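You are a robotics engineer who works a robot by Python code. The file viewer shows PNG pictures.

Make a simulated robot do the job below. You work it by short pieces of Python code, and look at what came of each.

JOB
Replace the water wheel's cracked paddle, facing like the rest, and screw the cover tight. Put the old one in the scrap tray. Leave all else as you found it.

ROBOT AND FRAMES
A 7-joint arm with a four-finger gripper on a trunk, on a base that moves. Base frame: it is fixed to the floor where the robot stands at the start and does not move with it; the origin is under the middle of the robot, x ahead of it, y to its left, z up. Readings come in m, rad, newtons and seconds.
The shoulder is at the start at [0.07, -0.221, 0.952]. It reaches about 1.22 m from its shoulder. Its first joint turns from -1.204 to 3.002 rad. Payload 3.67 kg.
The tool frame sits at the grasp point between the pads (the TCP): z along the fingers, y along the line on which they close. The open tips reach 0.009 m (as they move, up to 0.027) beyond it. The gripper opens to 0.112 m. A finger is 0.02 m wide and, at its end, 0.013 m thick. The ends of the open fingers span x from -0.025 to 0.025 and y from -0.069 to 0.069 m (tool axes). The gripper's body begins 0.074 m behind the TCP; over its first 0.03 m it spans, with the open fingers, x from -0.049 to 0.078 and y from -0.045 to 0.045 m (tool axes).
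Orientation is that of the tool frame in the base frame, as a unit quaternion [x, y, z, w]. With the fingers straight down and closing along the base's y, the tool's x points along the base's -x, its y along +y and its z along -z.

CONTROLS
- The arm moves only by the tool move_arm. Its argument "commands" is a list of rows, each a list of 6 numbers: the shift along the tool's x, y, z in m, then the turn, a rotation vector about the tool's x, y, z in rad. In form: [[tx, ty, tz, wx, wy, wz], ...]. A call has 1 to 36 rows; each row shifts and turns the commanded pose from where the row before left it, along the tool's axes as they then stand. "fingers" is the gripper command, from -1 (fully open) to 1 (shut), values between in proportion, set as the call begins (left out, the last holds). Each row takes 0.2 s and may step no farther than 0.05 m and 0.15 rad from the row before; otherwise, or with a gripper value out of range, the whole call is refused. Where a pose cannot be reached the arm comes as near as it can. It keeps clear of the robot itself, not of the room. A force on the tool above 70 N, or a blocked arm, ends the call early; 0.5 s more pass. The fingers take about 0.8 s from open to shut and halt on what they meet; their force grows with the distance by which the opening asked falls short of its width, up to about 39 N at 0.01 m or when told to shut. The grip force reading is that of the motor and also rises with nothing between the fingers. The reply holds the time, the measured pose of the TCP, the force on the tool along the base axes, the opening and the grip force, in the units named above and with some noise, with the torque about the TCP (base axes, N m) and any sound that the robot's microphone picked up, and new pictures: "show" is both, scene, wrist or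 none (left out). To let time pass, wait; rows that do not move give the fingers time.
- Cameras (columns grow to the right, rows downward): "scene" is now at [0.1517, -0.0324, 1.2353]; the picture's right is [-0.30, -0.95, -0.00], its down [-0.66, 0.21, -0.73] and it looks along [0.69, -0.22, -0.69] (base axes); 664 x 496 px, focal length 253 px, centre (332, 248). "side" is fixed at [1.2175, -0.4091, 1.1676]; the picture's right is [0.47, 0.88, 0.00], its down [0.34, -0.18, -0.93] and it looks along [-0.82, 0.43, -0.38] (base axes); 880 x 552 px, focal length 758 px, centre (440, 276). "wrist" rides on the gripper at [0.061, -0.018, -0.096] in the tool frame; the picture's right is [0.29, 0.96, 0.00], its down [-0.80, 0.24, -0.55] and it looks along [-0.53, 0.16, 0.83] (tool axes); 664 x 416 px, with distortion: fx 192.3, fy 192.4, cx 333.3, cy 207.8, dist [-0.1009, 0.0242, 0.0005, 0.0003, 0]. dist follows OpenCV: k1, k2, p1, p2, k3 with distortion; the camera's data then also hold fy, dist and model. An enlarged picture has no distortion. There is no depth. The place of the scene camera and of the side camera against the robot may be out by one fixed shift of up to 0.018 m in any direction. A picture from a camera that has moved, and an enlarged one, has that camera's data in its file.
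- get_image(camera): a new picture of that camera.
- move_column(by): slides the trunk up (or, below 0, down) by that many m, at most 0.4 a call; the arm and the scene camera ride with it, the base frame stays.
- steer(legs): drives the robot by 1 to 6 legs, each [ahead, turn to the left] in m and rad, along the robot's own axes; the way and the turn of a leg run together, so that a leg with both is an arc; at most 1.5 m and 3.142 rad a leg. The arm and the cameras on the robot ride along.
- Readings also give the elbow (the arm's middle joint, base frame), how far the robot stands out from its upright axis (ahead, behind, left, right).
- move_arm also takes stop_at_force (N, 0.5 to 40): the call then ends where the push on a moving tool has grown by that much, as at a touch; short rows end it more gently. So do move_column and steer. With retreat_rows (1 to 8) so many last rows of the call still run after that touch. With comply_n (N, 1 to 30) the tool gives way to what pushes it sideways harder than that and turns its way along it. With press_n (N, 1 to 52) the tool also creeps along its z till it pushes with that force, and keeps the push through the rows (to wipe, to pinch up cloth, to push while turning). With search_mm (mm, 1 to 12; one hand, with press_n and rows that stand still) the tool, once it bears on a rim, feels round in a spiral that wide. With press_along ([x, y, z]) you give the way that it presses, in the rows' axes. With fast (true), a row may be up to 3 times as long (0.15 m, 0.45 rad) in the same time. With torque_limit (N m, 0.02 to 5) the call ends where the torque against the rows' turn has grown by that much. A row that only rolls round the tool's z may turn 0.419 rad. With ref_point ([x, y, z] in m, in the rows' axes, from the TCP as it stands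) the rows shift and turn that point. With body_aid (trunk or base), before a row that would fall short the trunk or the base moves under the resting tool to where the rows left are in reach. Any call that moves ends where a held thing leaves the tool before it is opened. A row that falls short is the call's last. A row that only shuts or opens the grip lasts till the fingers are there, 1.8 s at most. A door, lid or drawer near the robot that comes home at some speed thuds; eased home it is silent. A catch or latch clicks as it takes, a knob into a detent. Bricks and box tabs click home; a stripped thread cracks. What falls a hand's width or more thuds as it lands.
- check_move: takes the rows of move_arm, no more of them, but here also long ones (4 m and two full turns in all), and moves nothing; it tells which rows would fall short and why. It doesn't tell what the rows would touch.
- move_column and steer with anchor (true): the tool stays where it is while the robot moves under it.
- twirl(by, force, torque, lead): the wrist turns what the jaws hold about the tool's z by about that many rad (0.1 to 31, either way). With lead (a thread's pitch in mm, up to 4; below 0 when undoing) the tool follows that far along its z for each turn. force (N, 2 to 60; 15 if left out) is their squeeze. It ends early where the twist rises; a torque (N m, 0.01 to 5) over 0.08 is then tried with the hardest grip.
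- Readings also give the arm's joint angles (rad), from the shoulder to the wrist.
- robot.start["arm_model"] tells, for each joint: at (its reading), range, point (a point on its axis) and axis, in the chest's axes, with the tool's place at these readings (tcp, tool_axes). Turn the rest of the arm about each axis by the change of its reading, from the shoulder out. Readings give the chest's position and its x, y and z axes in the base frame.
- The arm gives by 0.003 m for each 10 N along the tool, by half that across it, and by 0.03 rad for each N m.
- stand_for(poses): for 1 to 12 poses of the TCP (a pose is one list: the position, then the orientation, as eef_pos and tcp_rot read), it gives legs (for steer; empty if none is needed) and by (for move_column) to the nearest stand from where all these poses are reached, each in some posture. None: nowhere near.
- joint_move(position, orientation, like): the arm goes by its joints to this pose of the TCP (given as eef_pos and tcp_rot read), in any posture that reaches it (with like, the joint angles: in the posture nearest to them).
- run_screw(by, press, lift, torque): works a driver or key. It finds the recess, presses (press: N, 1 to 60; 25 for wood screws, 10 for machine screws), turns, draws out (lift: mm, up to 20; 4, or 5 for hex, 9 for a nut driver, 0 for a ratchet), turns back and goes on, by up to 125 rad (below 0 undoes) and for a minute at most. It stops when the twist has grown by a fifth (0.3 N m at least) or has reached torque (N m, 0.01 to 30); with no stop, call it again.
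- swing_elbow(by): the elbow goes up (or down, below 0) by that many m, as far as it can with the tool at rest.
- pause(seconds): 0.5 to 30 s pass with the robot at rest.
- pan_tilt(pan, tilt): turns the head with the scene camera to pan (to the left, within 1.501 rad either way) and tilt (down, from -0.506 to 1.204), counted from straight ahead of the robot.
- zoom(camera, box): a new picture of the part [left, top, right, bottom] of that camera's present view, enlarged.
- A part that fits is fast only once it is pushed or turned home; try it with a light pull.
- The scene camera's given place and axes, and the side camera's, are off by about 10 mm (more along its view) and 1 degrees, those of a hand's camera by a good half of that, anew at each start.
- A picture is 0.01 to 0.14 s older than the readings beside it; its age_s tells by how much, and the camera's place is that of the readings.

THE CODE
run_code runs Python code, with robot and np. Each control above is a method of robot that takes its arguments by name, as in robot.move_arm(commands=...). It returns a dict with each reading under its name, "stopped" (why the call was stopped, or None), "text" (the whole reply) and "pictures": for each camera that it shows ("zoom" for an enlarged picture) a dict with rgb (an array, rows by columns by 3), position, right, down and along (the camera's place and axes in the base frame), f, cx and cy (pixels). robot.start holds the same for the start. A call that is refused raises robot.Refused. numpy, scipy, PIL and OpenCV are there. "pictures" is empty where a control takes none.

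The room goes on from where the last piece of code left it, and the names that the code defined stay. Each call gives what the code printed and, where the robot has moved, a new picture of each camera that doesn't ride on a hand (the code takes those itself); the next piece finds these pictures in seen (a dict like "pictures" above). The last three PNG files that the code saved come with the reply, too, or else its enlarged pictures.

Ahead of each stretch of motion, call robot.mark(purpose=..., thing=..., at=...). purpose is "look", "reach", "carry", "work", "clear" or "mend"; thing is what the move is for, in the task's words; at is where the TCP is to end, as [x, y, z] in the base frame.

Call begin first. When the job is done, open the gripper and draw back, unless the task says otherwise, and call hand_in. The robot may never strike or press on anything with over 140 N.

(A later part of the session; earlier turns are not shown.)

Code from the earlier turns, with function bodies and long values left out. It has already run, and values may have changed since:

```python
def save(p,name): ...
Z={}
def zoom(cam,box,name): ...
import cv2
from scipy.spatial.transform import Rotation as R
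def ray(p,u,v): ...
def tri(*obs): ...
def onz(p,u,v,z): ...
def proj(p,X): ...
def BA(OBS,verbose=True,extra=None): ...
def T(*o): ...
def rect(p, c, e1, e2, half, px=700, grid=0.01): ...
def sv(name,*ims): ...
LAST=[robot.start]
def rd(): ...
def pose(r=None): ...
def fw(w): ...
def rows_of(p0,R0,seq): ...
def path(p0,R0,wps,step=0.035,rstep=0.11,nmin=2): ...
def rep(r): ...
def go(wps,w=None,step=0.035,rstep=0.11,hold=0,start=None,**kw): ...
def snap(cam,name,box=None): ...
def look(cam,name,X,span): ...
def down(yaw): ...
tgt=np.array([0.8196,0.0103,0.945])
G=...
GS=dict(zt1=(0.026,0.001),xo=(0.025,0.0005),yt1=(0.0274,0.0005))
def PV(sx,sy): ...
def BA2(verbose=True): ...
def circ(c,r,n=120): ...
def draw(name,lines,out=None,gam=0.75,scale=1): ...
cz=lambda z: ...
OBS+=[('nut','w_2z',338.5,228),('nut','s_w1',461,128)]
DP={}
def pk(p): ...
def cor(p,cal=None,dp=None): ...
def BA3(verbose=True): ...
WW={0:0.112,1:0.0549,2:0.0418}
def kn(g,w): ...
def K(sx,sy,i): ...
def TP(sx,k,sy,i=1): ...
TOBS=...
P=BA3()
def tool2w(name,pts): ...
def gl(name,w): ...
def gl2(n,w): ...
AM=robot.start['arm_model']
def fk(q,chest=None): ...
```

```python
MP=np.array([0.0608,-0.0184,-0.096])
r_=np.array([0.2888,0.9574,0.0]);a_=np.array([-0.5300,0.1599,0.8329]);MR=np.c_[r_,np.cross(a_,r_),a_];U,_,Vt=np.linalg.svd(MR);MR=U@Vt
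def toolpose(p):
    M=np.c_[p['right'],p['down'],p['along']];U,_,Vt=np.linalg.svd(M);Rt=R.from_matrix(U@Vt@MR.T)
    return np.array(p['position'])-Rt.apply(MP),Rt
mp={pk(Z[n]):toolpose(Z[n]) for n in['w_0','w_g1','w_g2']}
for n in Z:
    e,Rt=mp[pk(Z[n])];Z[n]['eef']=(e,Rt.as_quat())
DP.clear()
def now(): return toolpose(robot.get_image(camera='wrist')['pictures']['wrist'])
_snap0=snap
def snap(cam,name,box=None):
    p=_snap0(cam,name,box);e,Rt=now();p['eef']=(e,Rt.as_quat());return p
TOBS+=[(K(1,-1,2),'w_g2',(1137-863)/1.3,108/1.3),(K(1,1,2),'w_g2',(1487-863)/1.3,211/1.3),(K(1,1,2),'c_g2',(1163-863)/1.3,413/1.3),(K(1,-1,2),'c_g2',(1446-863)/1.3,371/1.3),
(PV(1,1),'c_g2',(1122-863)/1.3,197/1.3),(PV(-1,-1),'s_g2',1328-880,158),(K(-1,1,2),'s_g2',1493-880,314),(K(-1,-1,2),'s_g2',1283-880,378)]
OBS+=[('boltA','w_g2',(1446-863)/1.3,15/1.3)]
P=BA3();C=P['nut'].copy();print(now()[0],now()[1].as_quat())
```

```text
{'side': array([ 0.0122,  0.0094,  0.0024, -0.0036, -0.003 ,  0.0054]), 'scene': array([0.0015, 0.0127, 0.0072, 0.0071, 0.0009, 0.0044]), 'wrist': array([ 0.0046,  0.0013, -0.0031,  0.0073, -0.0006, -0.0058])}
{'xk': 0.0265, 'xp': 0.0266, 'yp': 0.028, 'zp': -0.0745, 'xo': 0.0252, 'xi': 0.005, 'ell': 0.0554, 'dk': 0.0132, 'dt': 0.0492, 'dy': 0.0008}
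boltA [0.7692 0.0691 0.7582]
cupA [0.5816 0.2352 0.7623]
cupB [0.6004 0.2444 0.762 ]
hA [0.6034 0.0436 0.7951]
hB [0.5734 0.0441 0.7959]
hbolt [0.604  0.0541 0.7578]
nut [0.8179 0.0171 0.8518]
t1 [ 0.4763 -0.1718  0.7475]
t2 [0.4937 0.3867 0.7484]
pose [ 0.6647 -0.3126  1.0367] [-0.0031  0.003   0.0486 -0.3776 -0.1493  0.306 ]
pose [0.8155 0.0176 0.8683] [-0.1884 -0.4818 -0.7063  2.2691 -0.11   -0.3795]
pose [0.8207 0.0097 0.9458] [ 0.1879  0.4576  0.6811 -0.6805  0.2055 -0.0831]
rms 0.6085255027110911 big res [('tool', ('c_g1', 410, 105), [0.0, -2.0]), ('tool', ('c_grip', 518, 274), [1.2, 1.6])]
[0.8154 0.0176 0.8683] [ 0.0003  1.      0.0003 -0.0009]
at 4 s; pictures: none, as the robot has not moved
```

```python
G.pop('dt');GS.clear();GS.update(xo=(0.025,0.0005),dy=(0,0.0007),reach=(0.0272,0.0002));G['reach']=0.0272
def dt(g): return g['reach']-g['zp']-g['ell']
def TPn(sx,k,sy,i=1): return lambda g:[sx*g[k],sy*(WW[i]/2+g['dy']),kn(g,WW[i])[1]+dt(g)]
tp={('s_g1',556):(-1,'xo',1),('s_g1',496):(-1,'xi',1),('s_g1',469):(1,'xi',1),('s_g1',415):(1,'xo',1),('w_g1',420):(1,'xo',1),('w_g1',402):(1,'xi',1),('w_g1',391):(-1,'xi',1),('w_g1',376):(-1,'xo',1),('s_2',664):(-1,'xo',1,2),('s_2',560):(-1,'xi',1,2)}
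TOBS=[(TPn(*tp[o[1],o[2]]),)+o[1:] if (o[1],o[2]) in tp else o for o in TOBS]
P=BA3();C=P['nut'].copy()
def gl(name,w):
    y,z=kn(G,w);ls=[];d=dt(G)
    for sy in(-1,1):
        for sx in(-1,1):
            ls.append(tool2w(name,np.array([[sx*a,sy*w/2,z+b] for a,b in[(0.005,0.006),(0.025,0.006),(0.025,d),(0.005,d),(0.005,0.006)]])))
            ls.append(tool2w(name,np.array([[sx*G['xk'],sy*y,z]])))
    return ls
def pose(r=None):
    r=r or LAST[0];e,Rt=now()
    return (e+np.array(r['eef_pos']))/2,R.concatenate([Rt,R.from_quat(r['tcp_rot'])]).mean()
cur=Z['w_g2']['eef'][0]+DP[pk(Z['w_g2'])][:3];print('cur',cur,'nut',C)
zt=C[2]-0.012+0.0272-0.0003
robot.mark(purpose='work',thing='cover nut',at=[C[0],C[1],zt])
d=np.array([C[0],C[1],zt])-cur;print(d)
rep(robot.move_arm(commands=[list(down(0).inv().apply(d))+[0,0,0]],fingers=fw(0.036)))
r=rep(robot.twirl(by=-6.28,force=30,torque=1.5,lead=-1.5))
look('side','s_3',C+[0,0,-0.01],0.13);look('wrist','w_3z',[C[0],C[1],0.85],0.12);
```

```text
{'side': array([ 0.0123,  0.0068,  0.0014, -0.0035, -0.0031,  0.0054]), 'scene': array([0.0015, 0.0107, 0.0053, 0.0072, 0.0009, 0.0044]), 'wrist': array([ 0.0046,  0.0029, -0.0054,  0.0072, -0.0005, -0.0058])}
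{'xk': 0.0265, 'xp': 0.0266, 'yp': 0.028, 'zp': -0.0774, 'xo': 0.0252, 'xi': 0.005, 'ell': 0.0554, 'dk': 0.0132, 'dy': 0.0008, 'reach': 0.0272}
boltA [0.7692 0.0691 0.7611]
cupA [0.5816 0.2351 0.7652]
cupB [0.6004 0.2443 0.7649]
hA [0.6034 0.0435 0.798 ]
hB [0.5734 0.0441 0.7987]
hbolt [0.604  0.0541 0.7606]
nut [0.8179 0.0171 0.8547]
t1 [ 0.4763 -0.1718  0.7504]
t2 [0.4937 0.3866 0.7513]
pose [ 0.6647 -0.3126  1.0367] [-0.0039  0.0123  0.0367 -0.37   -0.1311  0.3224]
pose [0.8155 0.0176 0.8683] [-0.1873 -0.4862 -0.6969  2.2721 -0.1216 -0.3763]
pose [0.8207 0.0097 0.9458] [ 0.1876  0.4493  0.6802 -0.7063  0.2216 -0.078 ]
rms 0.6087340758189338 big res [('tool', ('c_g1', 410, 105), [0.0, -2.0]), ('tool', ('c_grip', 518, 274), [1.2, 1.6])]
cur [0.8153 0.0171 0.8676] nut [0.8179 0.0171 0.8547]
[ 0.0026 -0.0001  0.002 ]
t 4.9 pos [0.819, 0.0182, 0.8702] rot [0.0, 1.0, 0.001, -0.001] F [-0.7, -0.3, -0.5] M [0.04, -0.02, 0.02] w 0.0356 gf 0.0 
 q [2.464, -0.215, 0.218, 1.447, 0.033, -0.991, 0.286] elbow [0.4173, -0.1036, 1.3237] stopped None
  > joints allow a turn about the tool's z of: [0.175, -4.014]
t 33.2 pos [0.8183, 0.0166, 0.871] rot [1.0, -0.01, 0.003, -0.001] F [0.5, -0.6, -0.1] M [-0.01, 0.03, -0.01] w 0.0416 gf 0.0 
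 q [2.152, 0.274, 0.963, 1.456, -0.942, -1.267, -2.213] elbow [0.5052, -0.3346, 1.2111] stopped None
  > mean force: [-0.13, 0.22, 0.04]
  > fingers rolled: -6.283
  > strokes: 3
at 33 s; pictures: scene, side, s_3.png, w_3z.png
```

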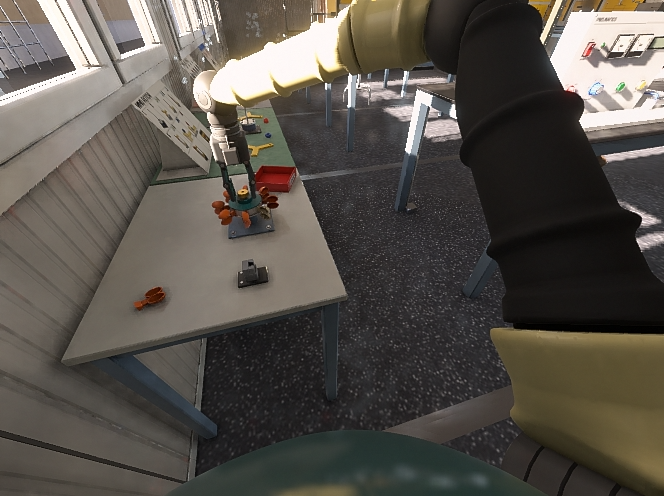

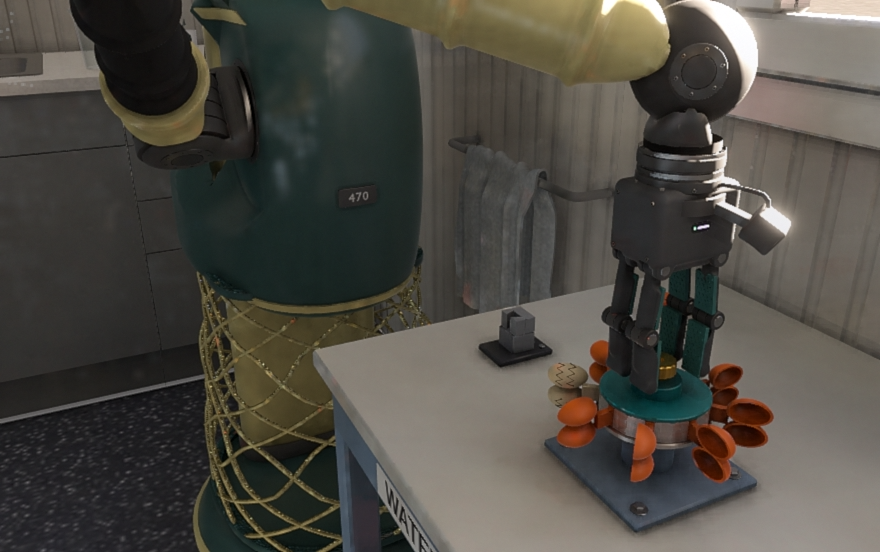

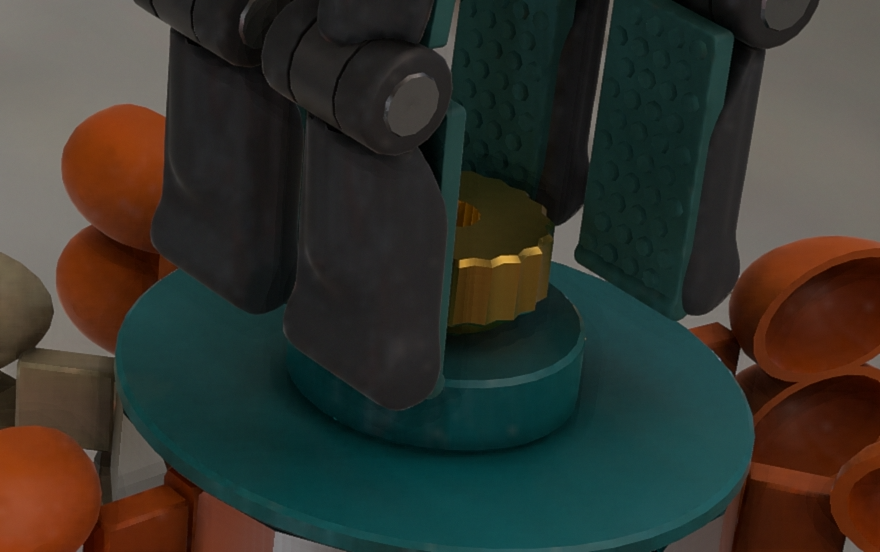

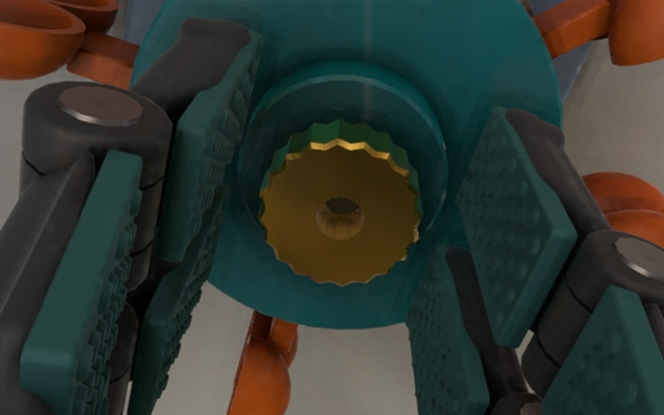

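```python
e1=np.array([0.73,0.683,0]);
a=rect(Z['s_2'],cz(0.85),e1,[0,0,1],0.025,700,grid=0);b=rect(Z['s_3'],cz(0.85),e1,[0,0,1],0.025,700,grid=0)
g=lambda im:cv2.cvtColor(im,cv2.COLOR_RGB2GRAY).astype(np.float32)
# red-minus-blue mask of the brass nut, column by column
for im in(a,b):
    m=(im[:,:,0].astype(int)-im[:,:,2]>30)&(im[:,:,0]>im[:,:,1]*0.9)
    ys=[np.nonzero(m[:,x])[0] for x in range(400,500,10)]
    print(np.mean([y.min() for y in ys])*50/700,np.mean([y.max() for y in ys])*50/700)
sv('d1',a,b)
OBS+=[('nut2','w_3z',340,218),('nut2','s_3',451,210)]
print(onz(cor(Z['w_3z']),340,218,0.856),now()[0],onz(cor(Z['w_2z']),338.5,228,0.8547));OBS=OBS[:-2]
```

```text
14.478571428571428 37.892857142857146
13.871428571428572 36.74285714285714
[0.8202 0.0166 0.856 ] [0.8186 0.0165 0.871 ] [0.8179 0.0169 0.8547]
at 33 s; pictures: d1.png
```

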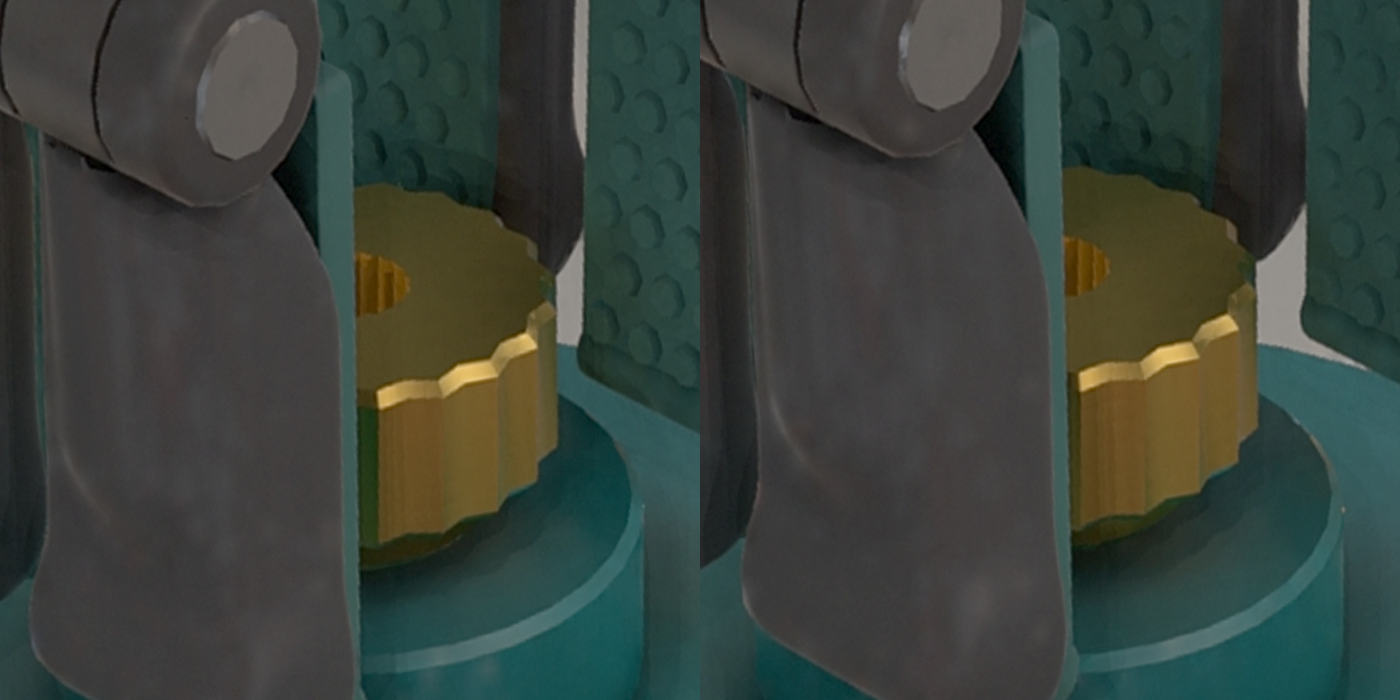

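```python
robot.mark(purpose='work',thing='cover nut',at=[0.8185,0.0168,0.877])
r=rep(robot.twirl(by=-31,force=20,torque=1.0,lead=-1.25))
look('side','s_4',C+[0,0,-0.01],0.13);look('wrist','w_4z',[C[0],C[1],0.85],0.12);
```

```text
t 101.3 pos [0.8189, 0.0165, 0.8722] rot [0.982, 0.189, 0.004, -0.003] F [-0.9, -0.6, 0.0] M [0.0, -0.03, -0.01] w 0.0421 gf 0.0 
 q [2.061, 0.326, 1.115, 1.452, -1.07, -1.361, -2.553] elbow [0.5206, -0.3585, 1.1718] stopped None
  > mean force: [-0.23, 0.23, -0.13]
  > fingers rolled: -16.232
  > strokes: 6
at 101 s; pictures: scene, side, s_4.png, w_4z.png
```

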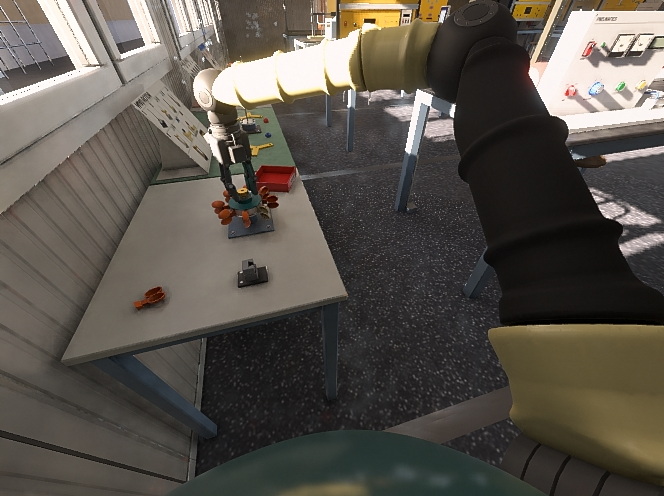

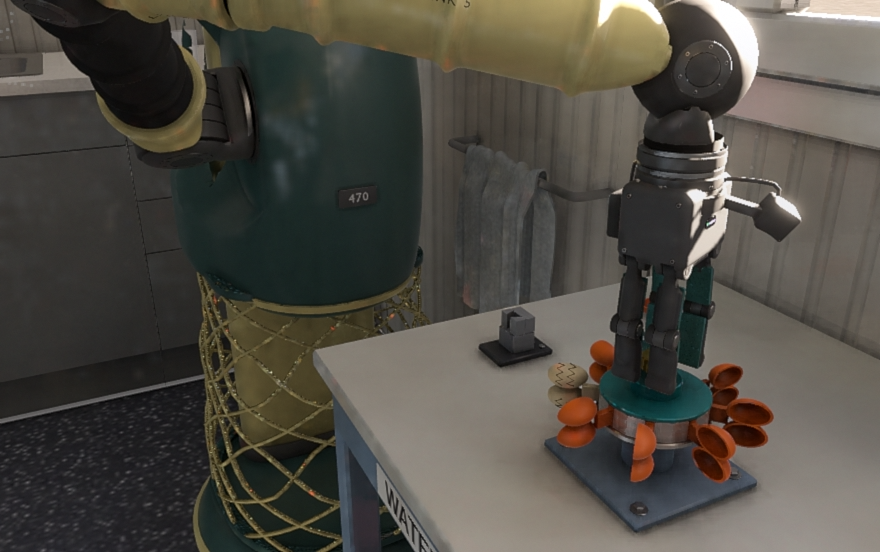

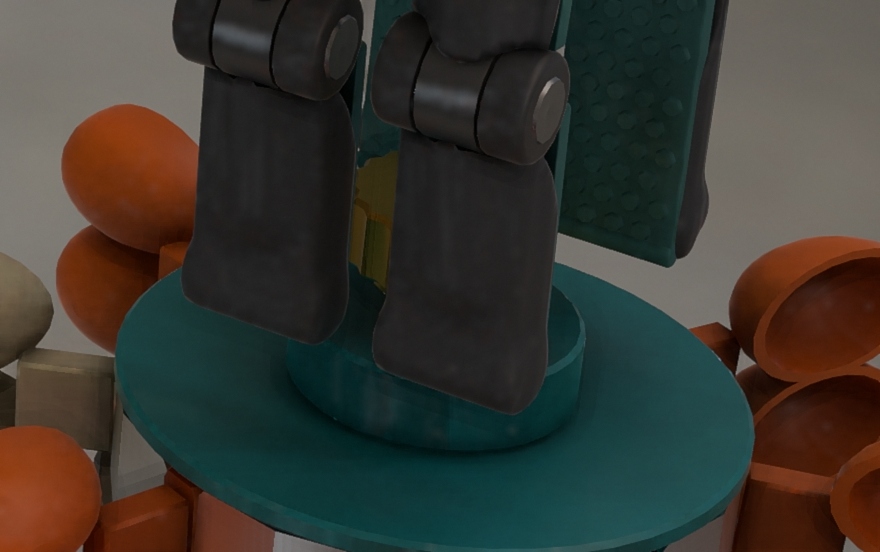

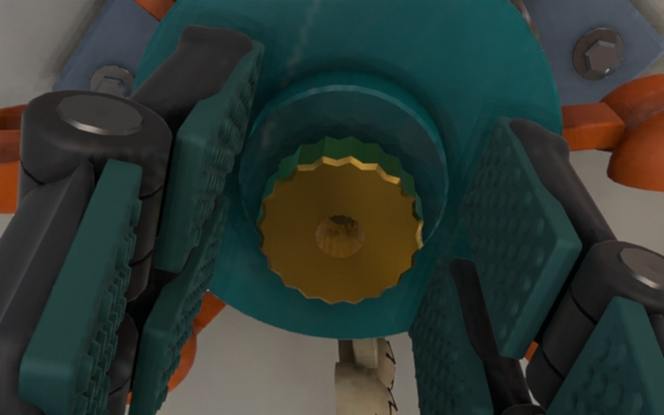

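```python
r=rep(robot.twirl(by=-31,force=20,torque=1.0,lead=-1.25))
look('side','s_4',C+[0,0,-0.0],0.13);look('wrist','w_4z',[C[0],C[1],0.855],0.12);
```

```text
t 154.1 pos [0.819, 0.0163, 0.8809] rot [0.961, 0.275, 0.001, -0.006] F [-0.5, -0.5, -0.3] M [0.0, -0.01, -0.02] w 0.0267 gf 38.6 
 q [2.203, 0.243, 0.892, 1.443, -0.85, -1.237, -2.838] elbow [0.4968, -0.3184, 1.2325] stopped it has come off its thread and is still held
  > fingers rolled: -12.741
  > strokes: 5
  > stopped: it has come off its thread and is still held
at 154 s; pictures: scene, side, s_4.png, w_4z.png
```

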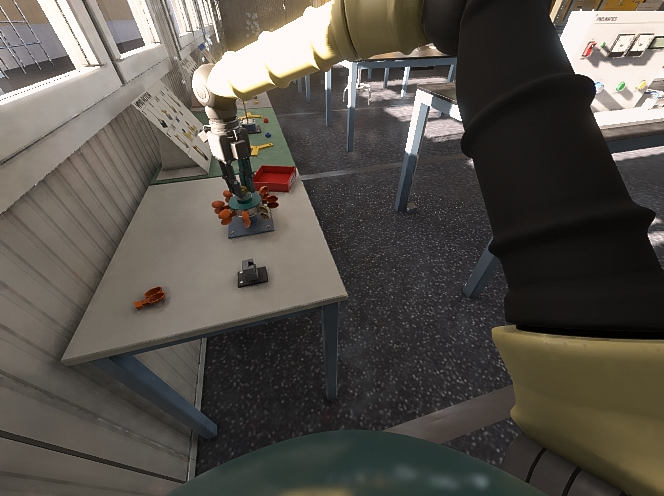

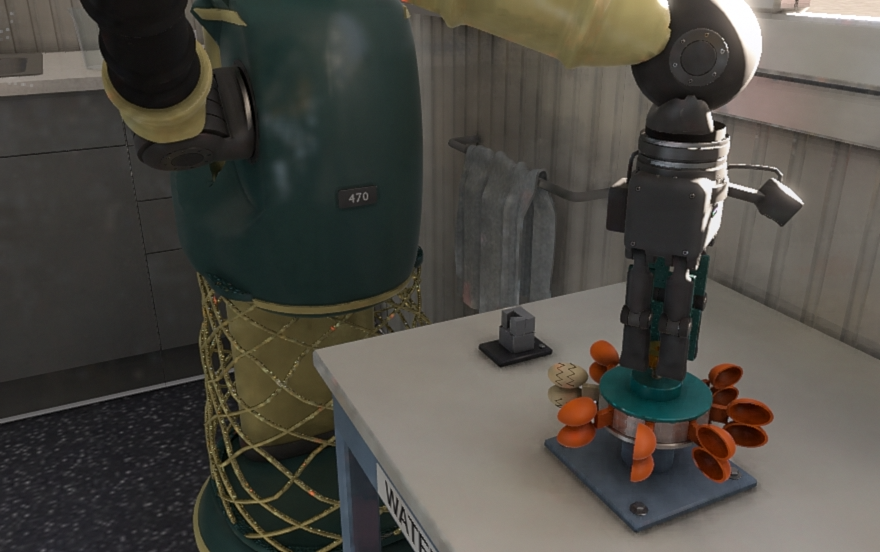

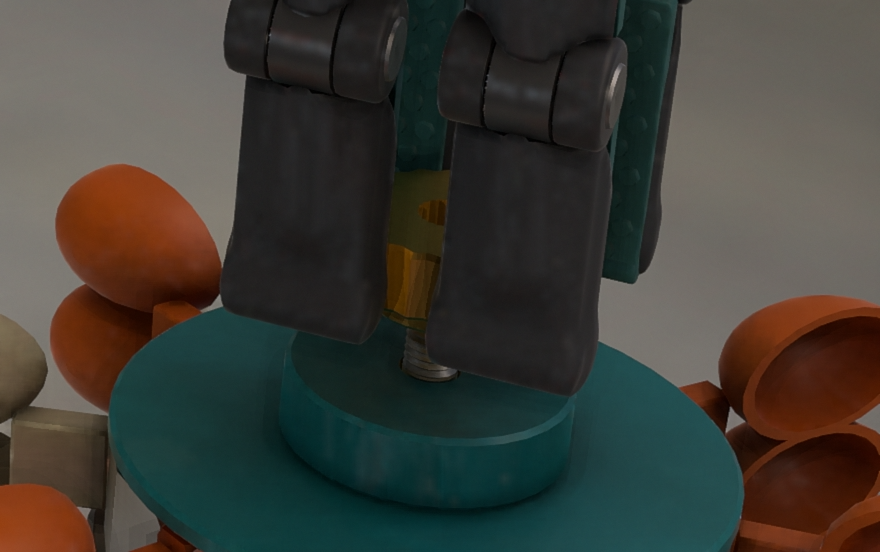

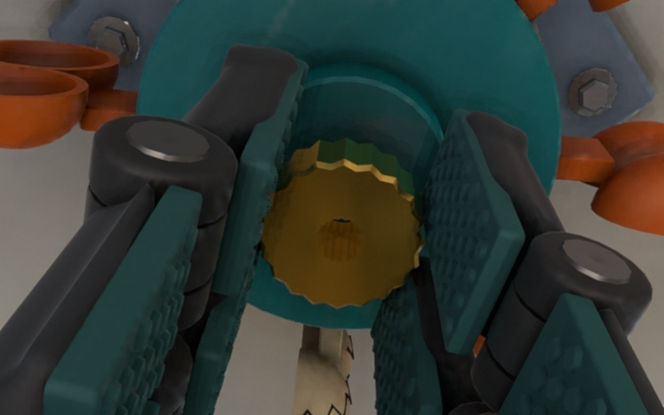

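```python
p0,R0=pose();print(p0,T(('s_4',433,211),('w_4z',341,240)))
NUT=np.array([0.77,0.165]);TZ=0.751
robot.mark(purpose='carry',thing='cover nut',at=[*NUT,TZ+0.030])
go([(p0+[0,0,0.02],down(210)),([0.81,0.06,0.915],down(190)),([0.775,0.15,0.89],down(160)),([*NUT,0.84],down(145)),([*NUT,TZ+0.040],down(140))],step=0.03)
go([([*NUT,TZ+0.025],down(140))],step=0.002,stop_at_force=3)
look('side','s_5',[*NUT,TZ+0.02],0.13);look('wrist','w_5z',[*NUT,TZ+0.015],0.12);look('side','s_5b',[0.819,0.017,0.835],0.13);
```

```text
[0.8187 0.0162 0.8811] (array([0.8178, 0.0155, 0.8655]), [0.0012, 0.0012])
t 156.6 pos [0.7759, 0.1456, 0.8925] rot [0.989, -0.147, -0.001, -0.001] F [0.5, 0.3, -0.1] M [-0.05, 0.01, 0.01] w 0.0 gf 25.1 
 q [2.302, -0.005, 0.805, 1.403, -0.62, -1.157, -1.96] elbow [0.4747, -0.1955, 1.2782] stopped stopped in row 11: the held thing left the tool; the commanded pose is now the measured one
  > joints allow a turn about the tool's z of: [1.745, -1.222]
  > heard: thud
  > stopped in row 11: the held thing left the tool; the commanded pose is now the measured one
Traceback (most recent call last):
  File "code23", line 6, in <module>
    go([([*NUT,TZ+0.025],down(140))],step=0.002,stop_at_force=3)
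    ~~^^^^^^^^^^^^^^^^^^^^^^^^^^^^^^^^^^^^^^^^^^^^^^^^^^^^^^^^^^
  File "code8", line 38, in go
    assert len(rows)<=36,len(rows)
           ^^^^^^^^^^^^^
AssertionError: 61
at 157 s; pictures: scene, side
```

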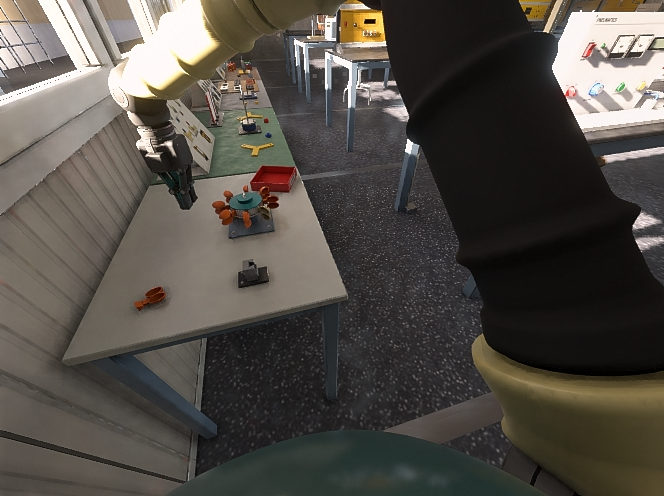

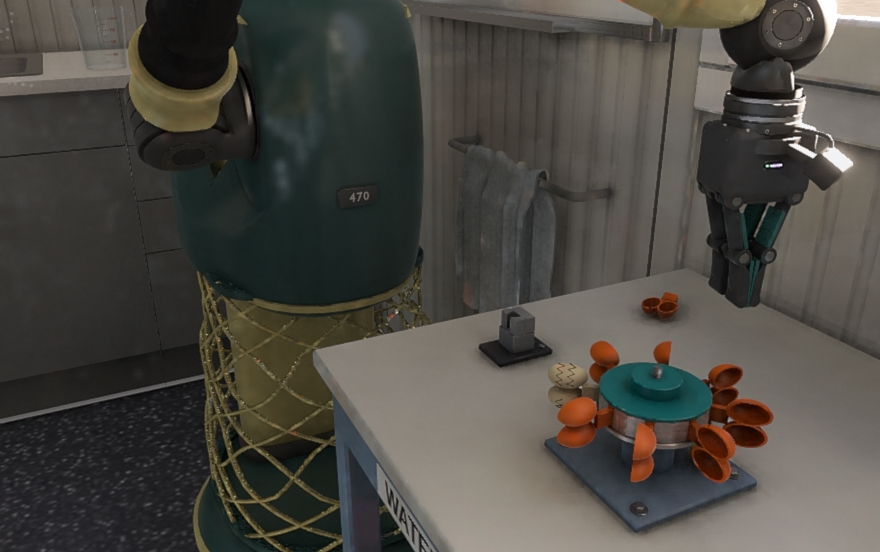

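```python
a=snap('wrist','w_6');b=snap('scene','c_6',[40,140,360,380]);c=snap('scene','c_6b',[150,260,470,500-4])
```

```text
at 157 s; pictures: w_6.png, c_6.png, c_6b.png
```

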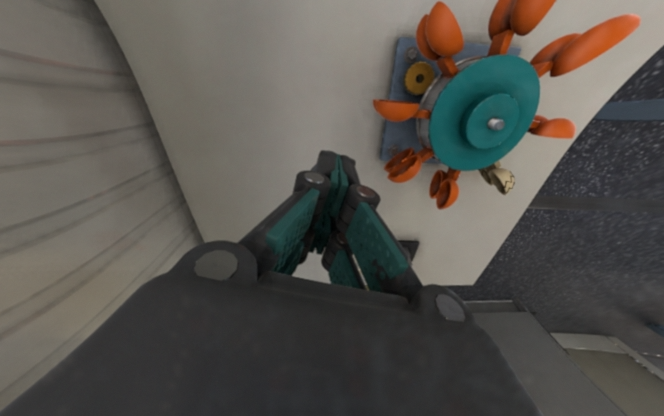

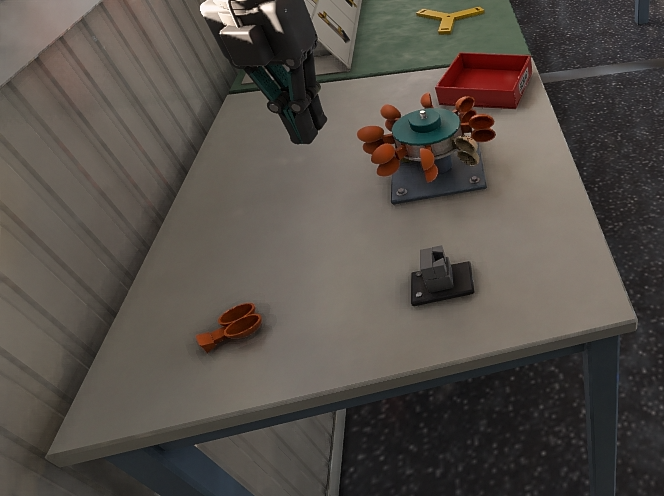

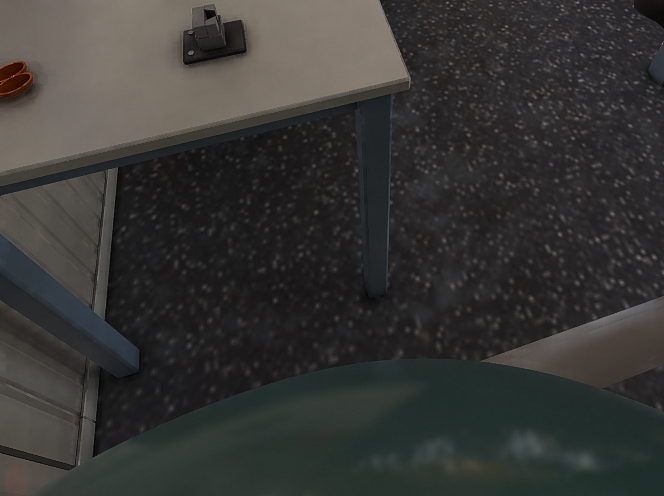

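```python
X=onz(cor(Z['w_6']),419,77,0.77);print(X)
look('wrist','w_7',X,0.13);look('side','s_7',X,0.13);look('scene','c_7',X,0.18);
```

```text
[0.851  0.0535 0.77  ]
at 157 s; pictures: w_7.png, s_7.png, c_7.png
```

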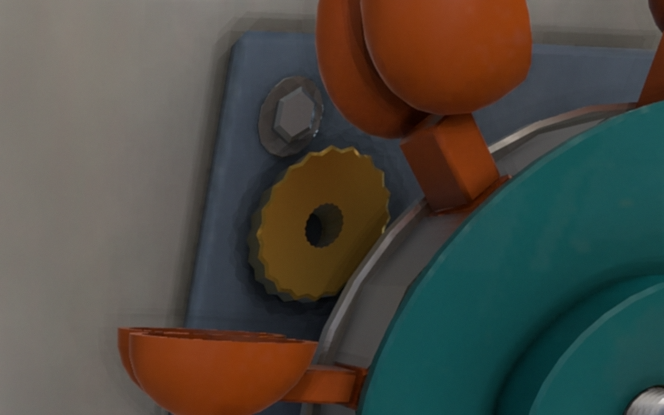

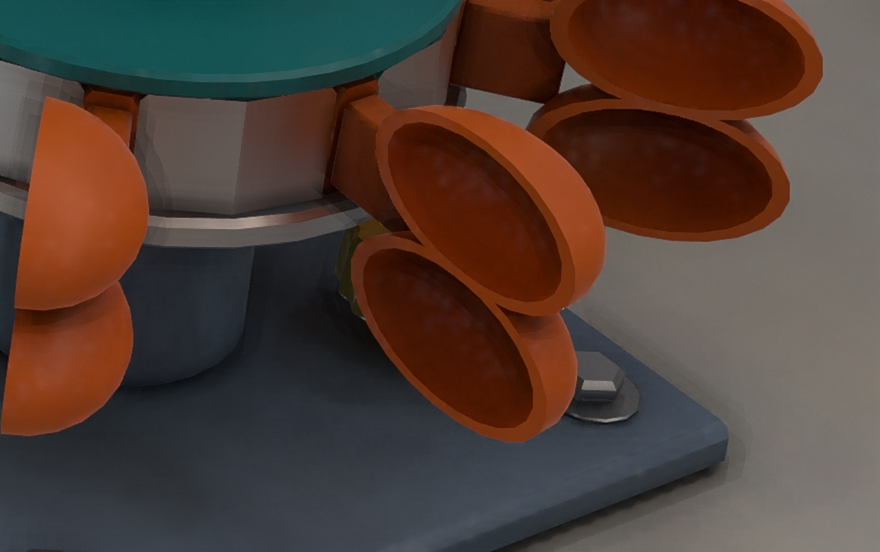

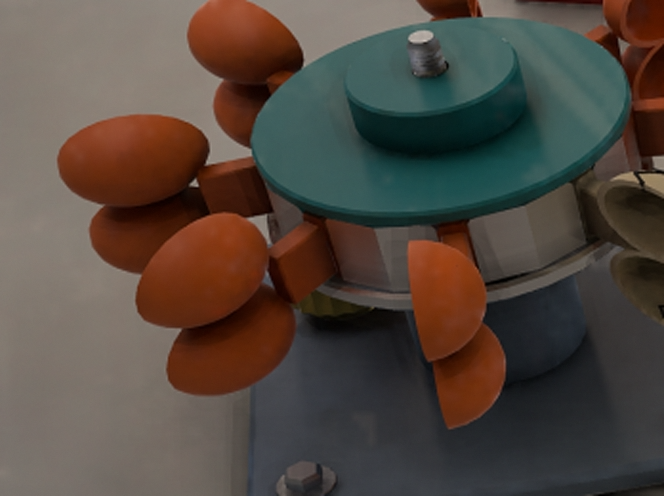

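```python
look('wrist','w_8',[0.819,0.017,0.81],0.24);look('side','s_8',[0.819,0.017,0.80],0.25);look('wrist','w_9',[0.819,0.017,0.845],0.08)
```

```text
at 157 s; pictures: w_8.png, s_8.png, w_9.png
```

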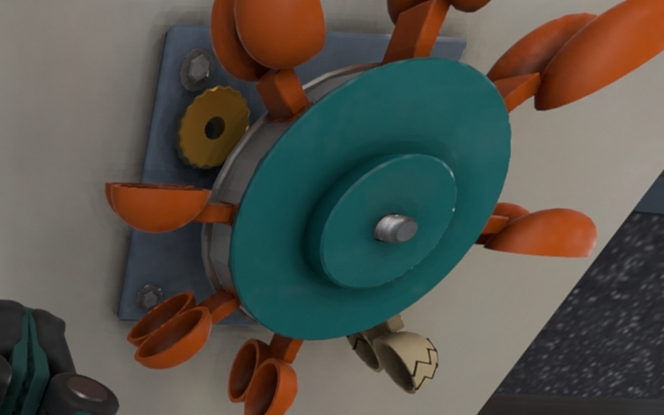

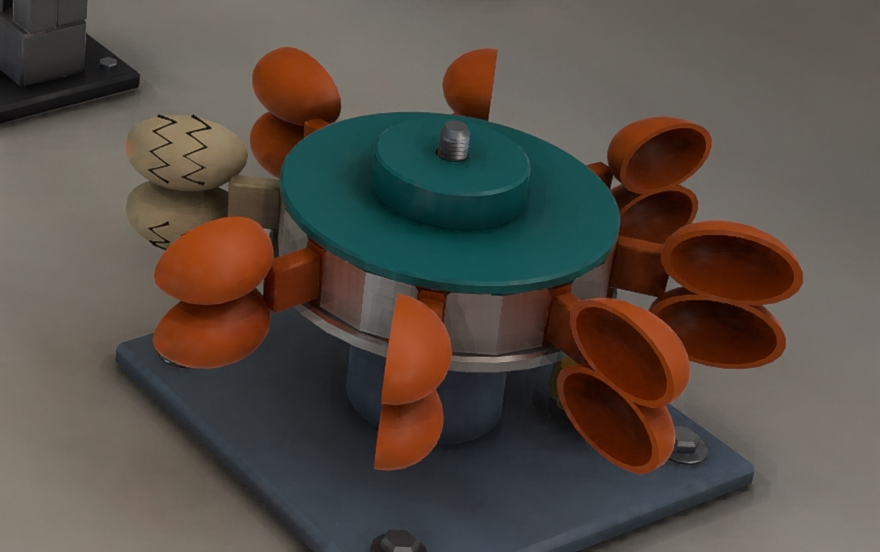

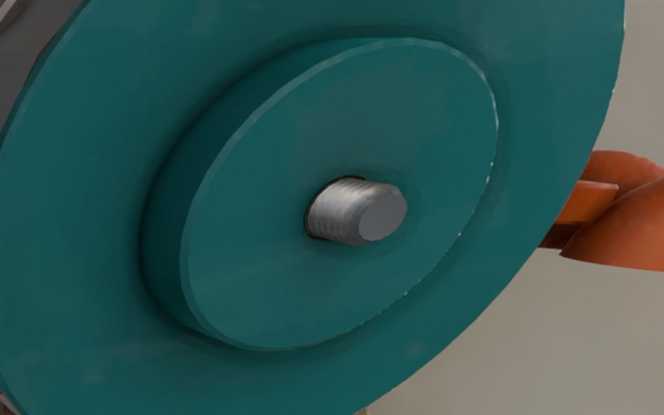

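```python
OBS+=[('stud','w_9',382,216),('stud','s_8',454.5,126),('stud','c_7',421,36),('stud','w_8',406,231),
('boltB','w_7',297,113),('boltB','s_7',595,366),('boltB','w_8',200,67),('boltA','w_8',150,297),('boltA','c_7',304,471),
('boltC','s_8',398,538),('boltC','s0',385,466),('boltC','w_4z',602,47),('boltB','w_4z',108,80)]
OBS=[o for o in OBS if o[1]!='w_4z']
OBS=[o for o in OBS if o[0]!='boltC']
P=BA3();C=P['stud'].copy()
WM=dict(a0=0.0,Rc=0.074,n0=0.007,zc=0.8155,a=0.018,b=0.011,dep=0.013,sp=0.0105)
def pframe(az,c=None):
    c=C if c is None else c;a=np.radians(az);L=np.array([np.cos(a),np.sin(a),0]);W=np.array([0,0,1.]);return np.array([c[0],c[1],WM['zc']]),L,np.cross(L,W),W
def plines(O,L,N,W,root=True):
    t=np.linspace(0,2*np.pi,60);ls=[]
    for s in(-1,1):
        ls.append(O+np.outer(WM['Rc']+WM['a']*np.cos(t),L)+WM['n0']*N+np.outer(s*WM['sp']+WM['b']*np.sin(t),W))
    t=np.linspace(0,np.pi,30);ls.append(O+np.outer(WM['Rc']+WM['a']*np.cos(t),L)+np.outer(WM['n0']-WM['dep']*np.sin(t),N)+WM['sp']*W)
    return ls
def wl():
    ls=[]
    for k in range(8):ls+=plines(*pframe(WM['a0']+45*k))
    return ls+[circ(cz(0.8055),0.046),circ(cz(0.8025),0.046),circ(cz(0.828),0.046),circ(cz(0.757),0.02)]
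draw('s_8',wl(),'d1',scale=1.5);draw('w_8',wl(),'d2',scale=1.8);draw('w_1z',wl(),'d3',scale=1.8);
```

```text
{'side': array([ 0.0127,  0.0061,  0.0022, -0.005 , -0.0044,  0.0059]), 'scene': array([0.0024, 0.0119, 0.0078, 0.0107, 0.    , 0.0029]), 'wrist': array([ 0.0046,  0.0029, -0.0049,  0.0061, -0.0032, -0.0077])}
{'xk': 0.0261, 'xp': 0.0263, 'yp': 0.028, 'zp': -0.077, 'xo': 0.0252, 'xi': 0.0049, 'ell': 0.0554, 'dk': 0.0131, 'dy': 0.0004, 'reach': 0.0272}
boltA [0.7704 0.0669 0.7612]
boltB [0.8704 0.0635 0.7632]
cupA [0.5821 0.2333 0.7647]
cupB [0.6009 0.2425 0.7645]
hA [0.604  0.0423 0.7978]
hB [0.5741 0.0428 0.7985]
hbolt [0.6047 0.0527 0.7606]
nut [0.8182 0.016  0.8548]
stud [0.8189 0.0147 0.8488]
t1 [ 0.4774 -0.1728  0.7506]
t2 [0.4943 0.3843 0.7505]
pose [ 0.6647 -0.3126  1.0367] [-0.0548  0.2472  0.0666  0.5551  0.2581  0.8009]
pose [0.776  0.1436 0.8942] [-0.26    0.6618  0.0057  1.1102  0.0799 -0.0901]
pose [0.8155 0.0176 0.8683] [ 0.0302 -1.1789 -0.6404  1.4024 -0.2672 -0.2488]
pose [0.8207 0.0097 0.9458] [ 0.2843 -0.0436  0.5722 -1.719   0.0513  0.0399]
rms 0.6934345744789809 big res [('boltA', ('c_wheel', 231, 450), [2.8, -0.8]), ('boltA', ('c_7', 304, 471), [-1.8, 0.7]), ('tool', ('c_g1', 489, 267), [0.7, 1.7]), ('tool', ('w_g1', 420, 92), [1.3, -1.5]), ('tool', ('c_grip', 201, 311), [-1.3, -1.4]), ('tool', ('c_grip', 518, 274), [1.4, 1.9])]
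at 157 s; pictures: d1.png, d2.png, d3.png
```

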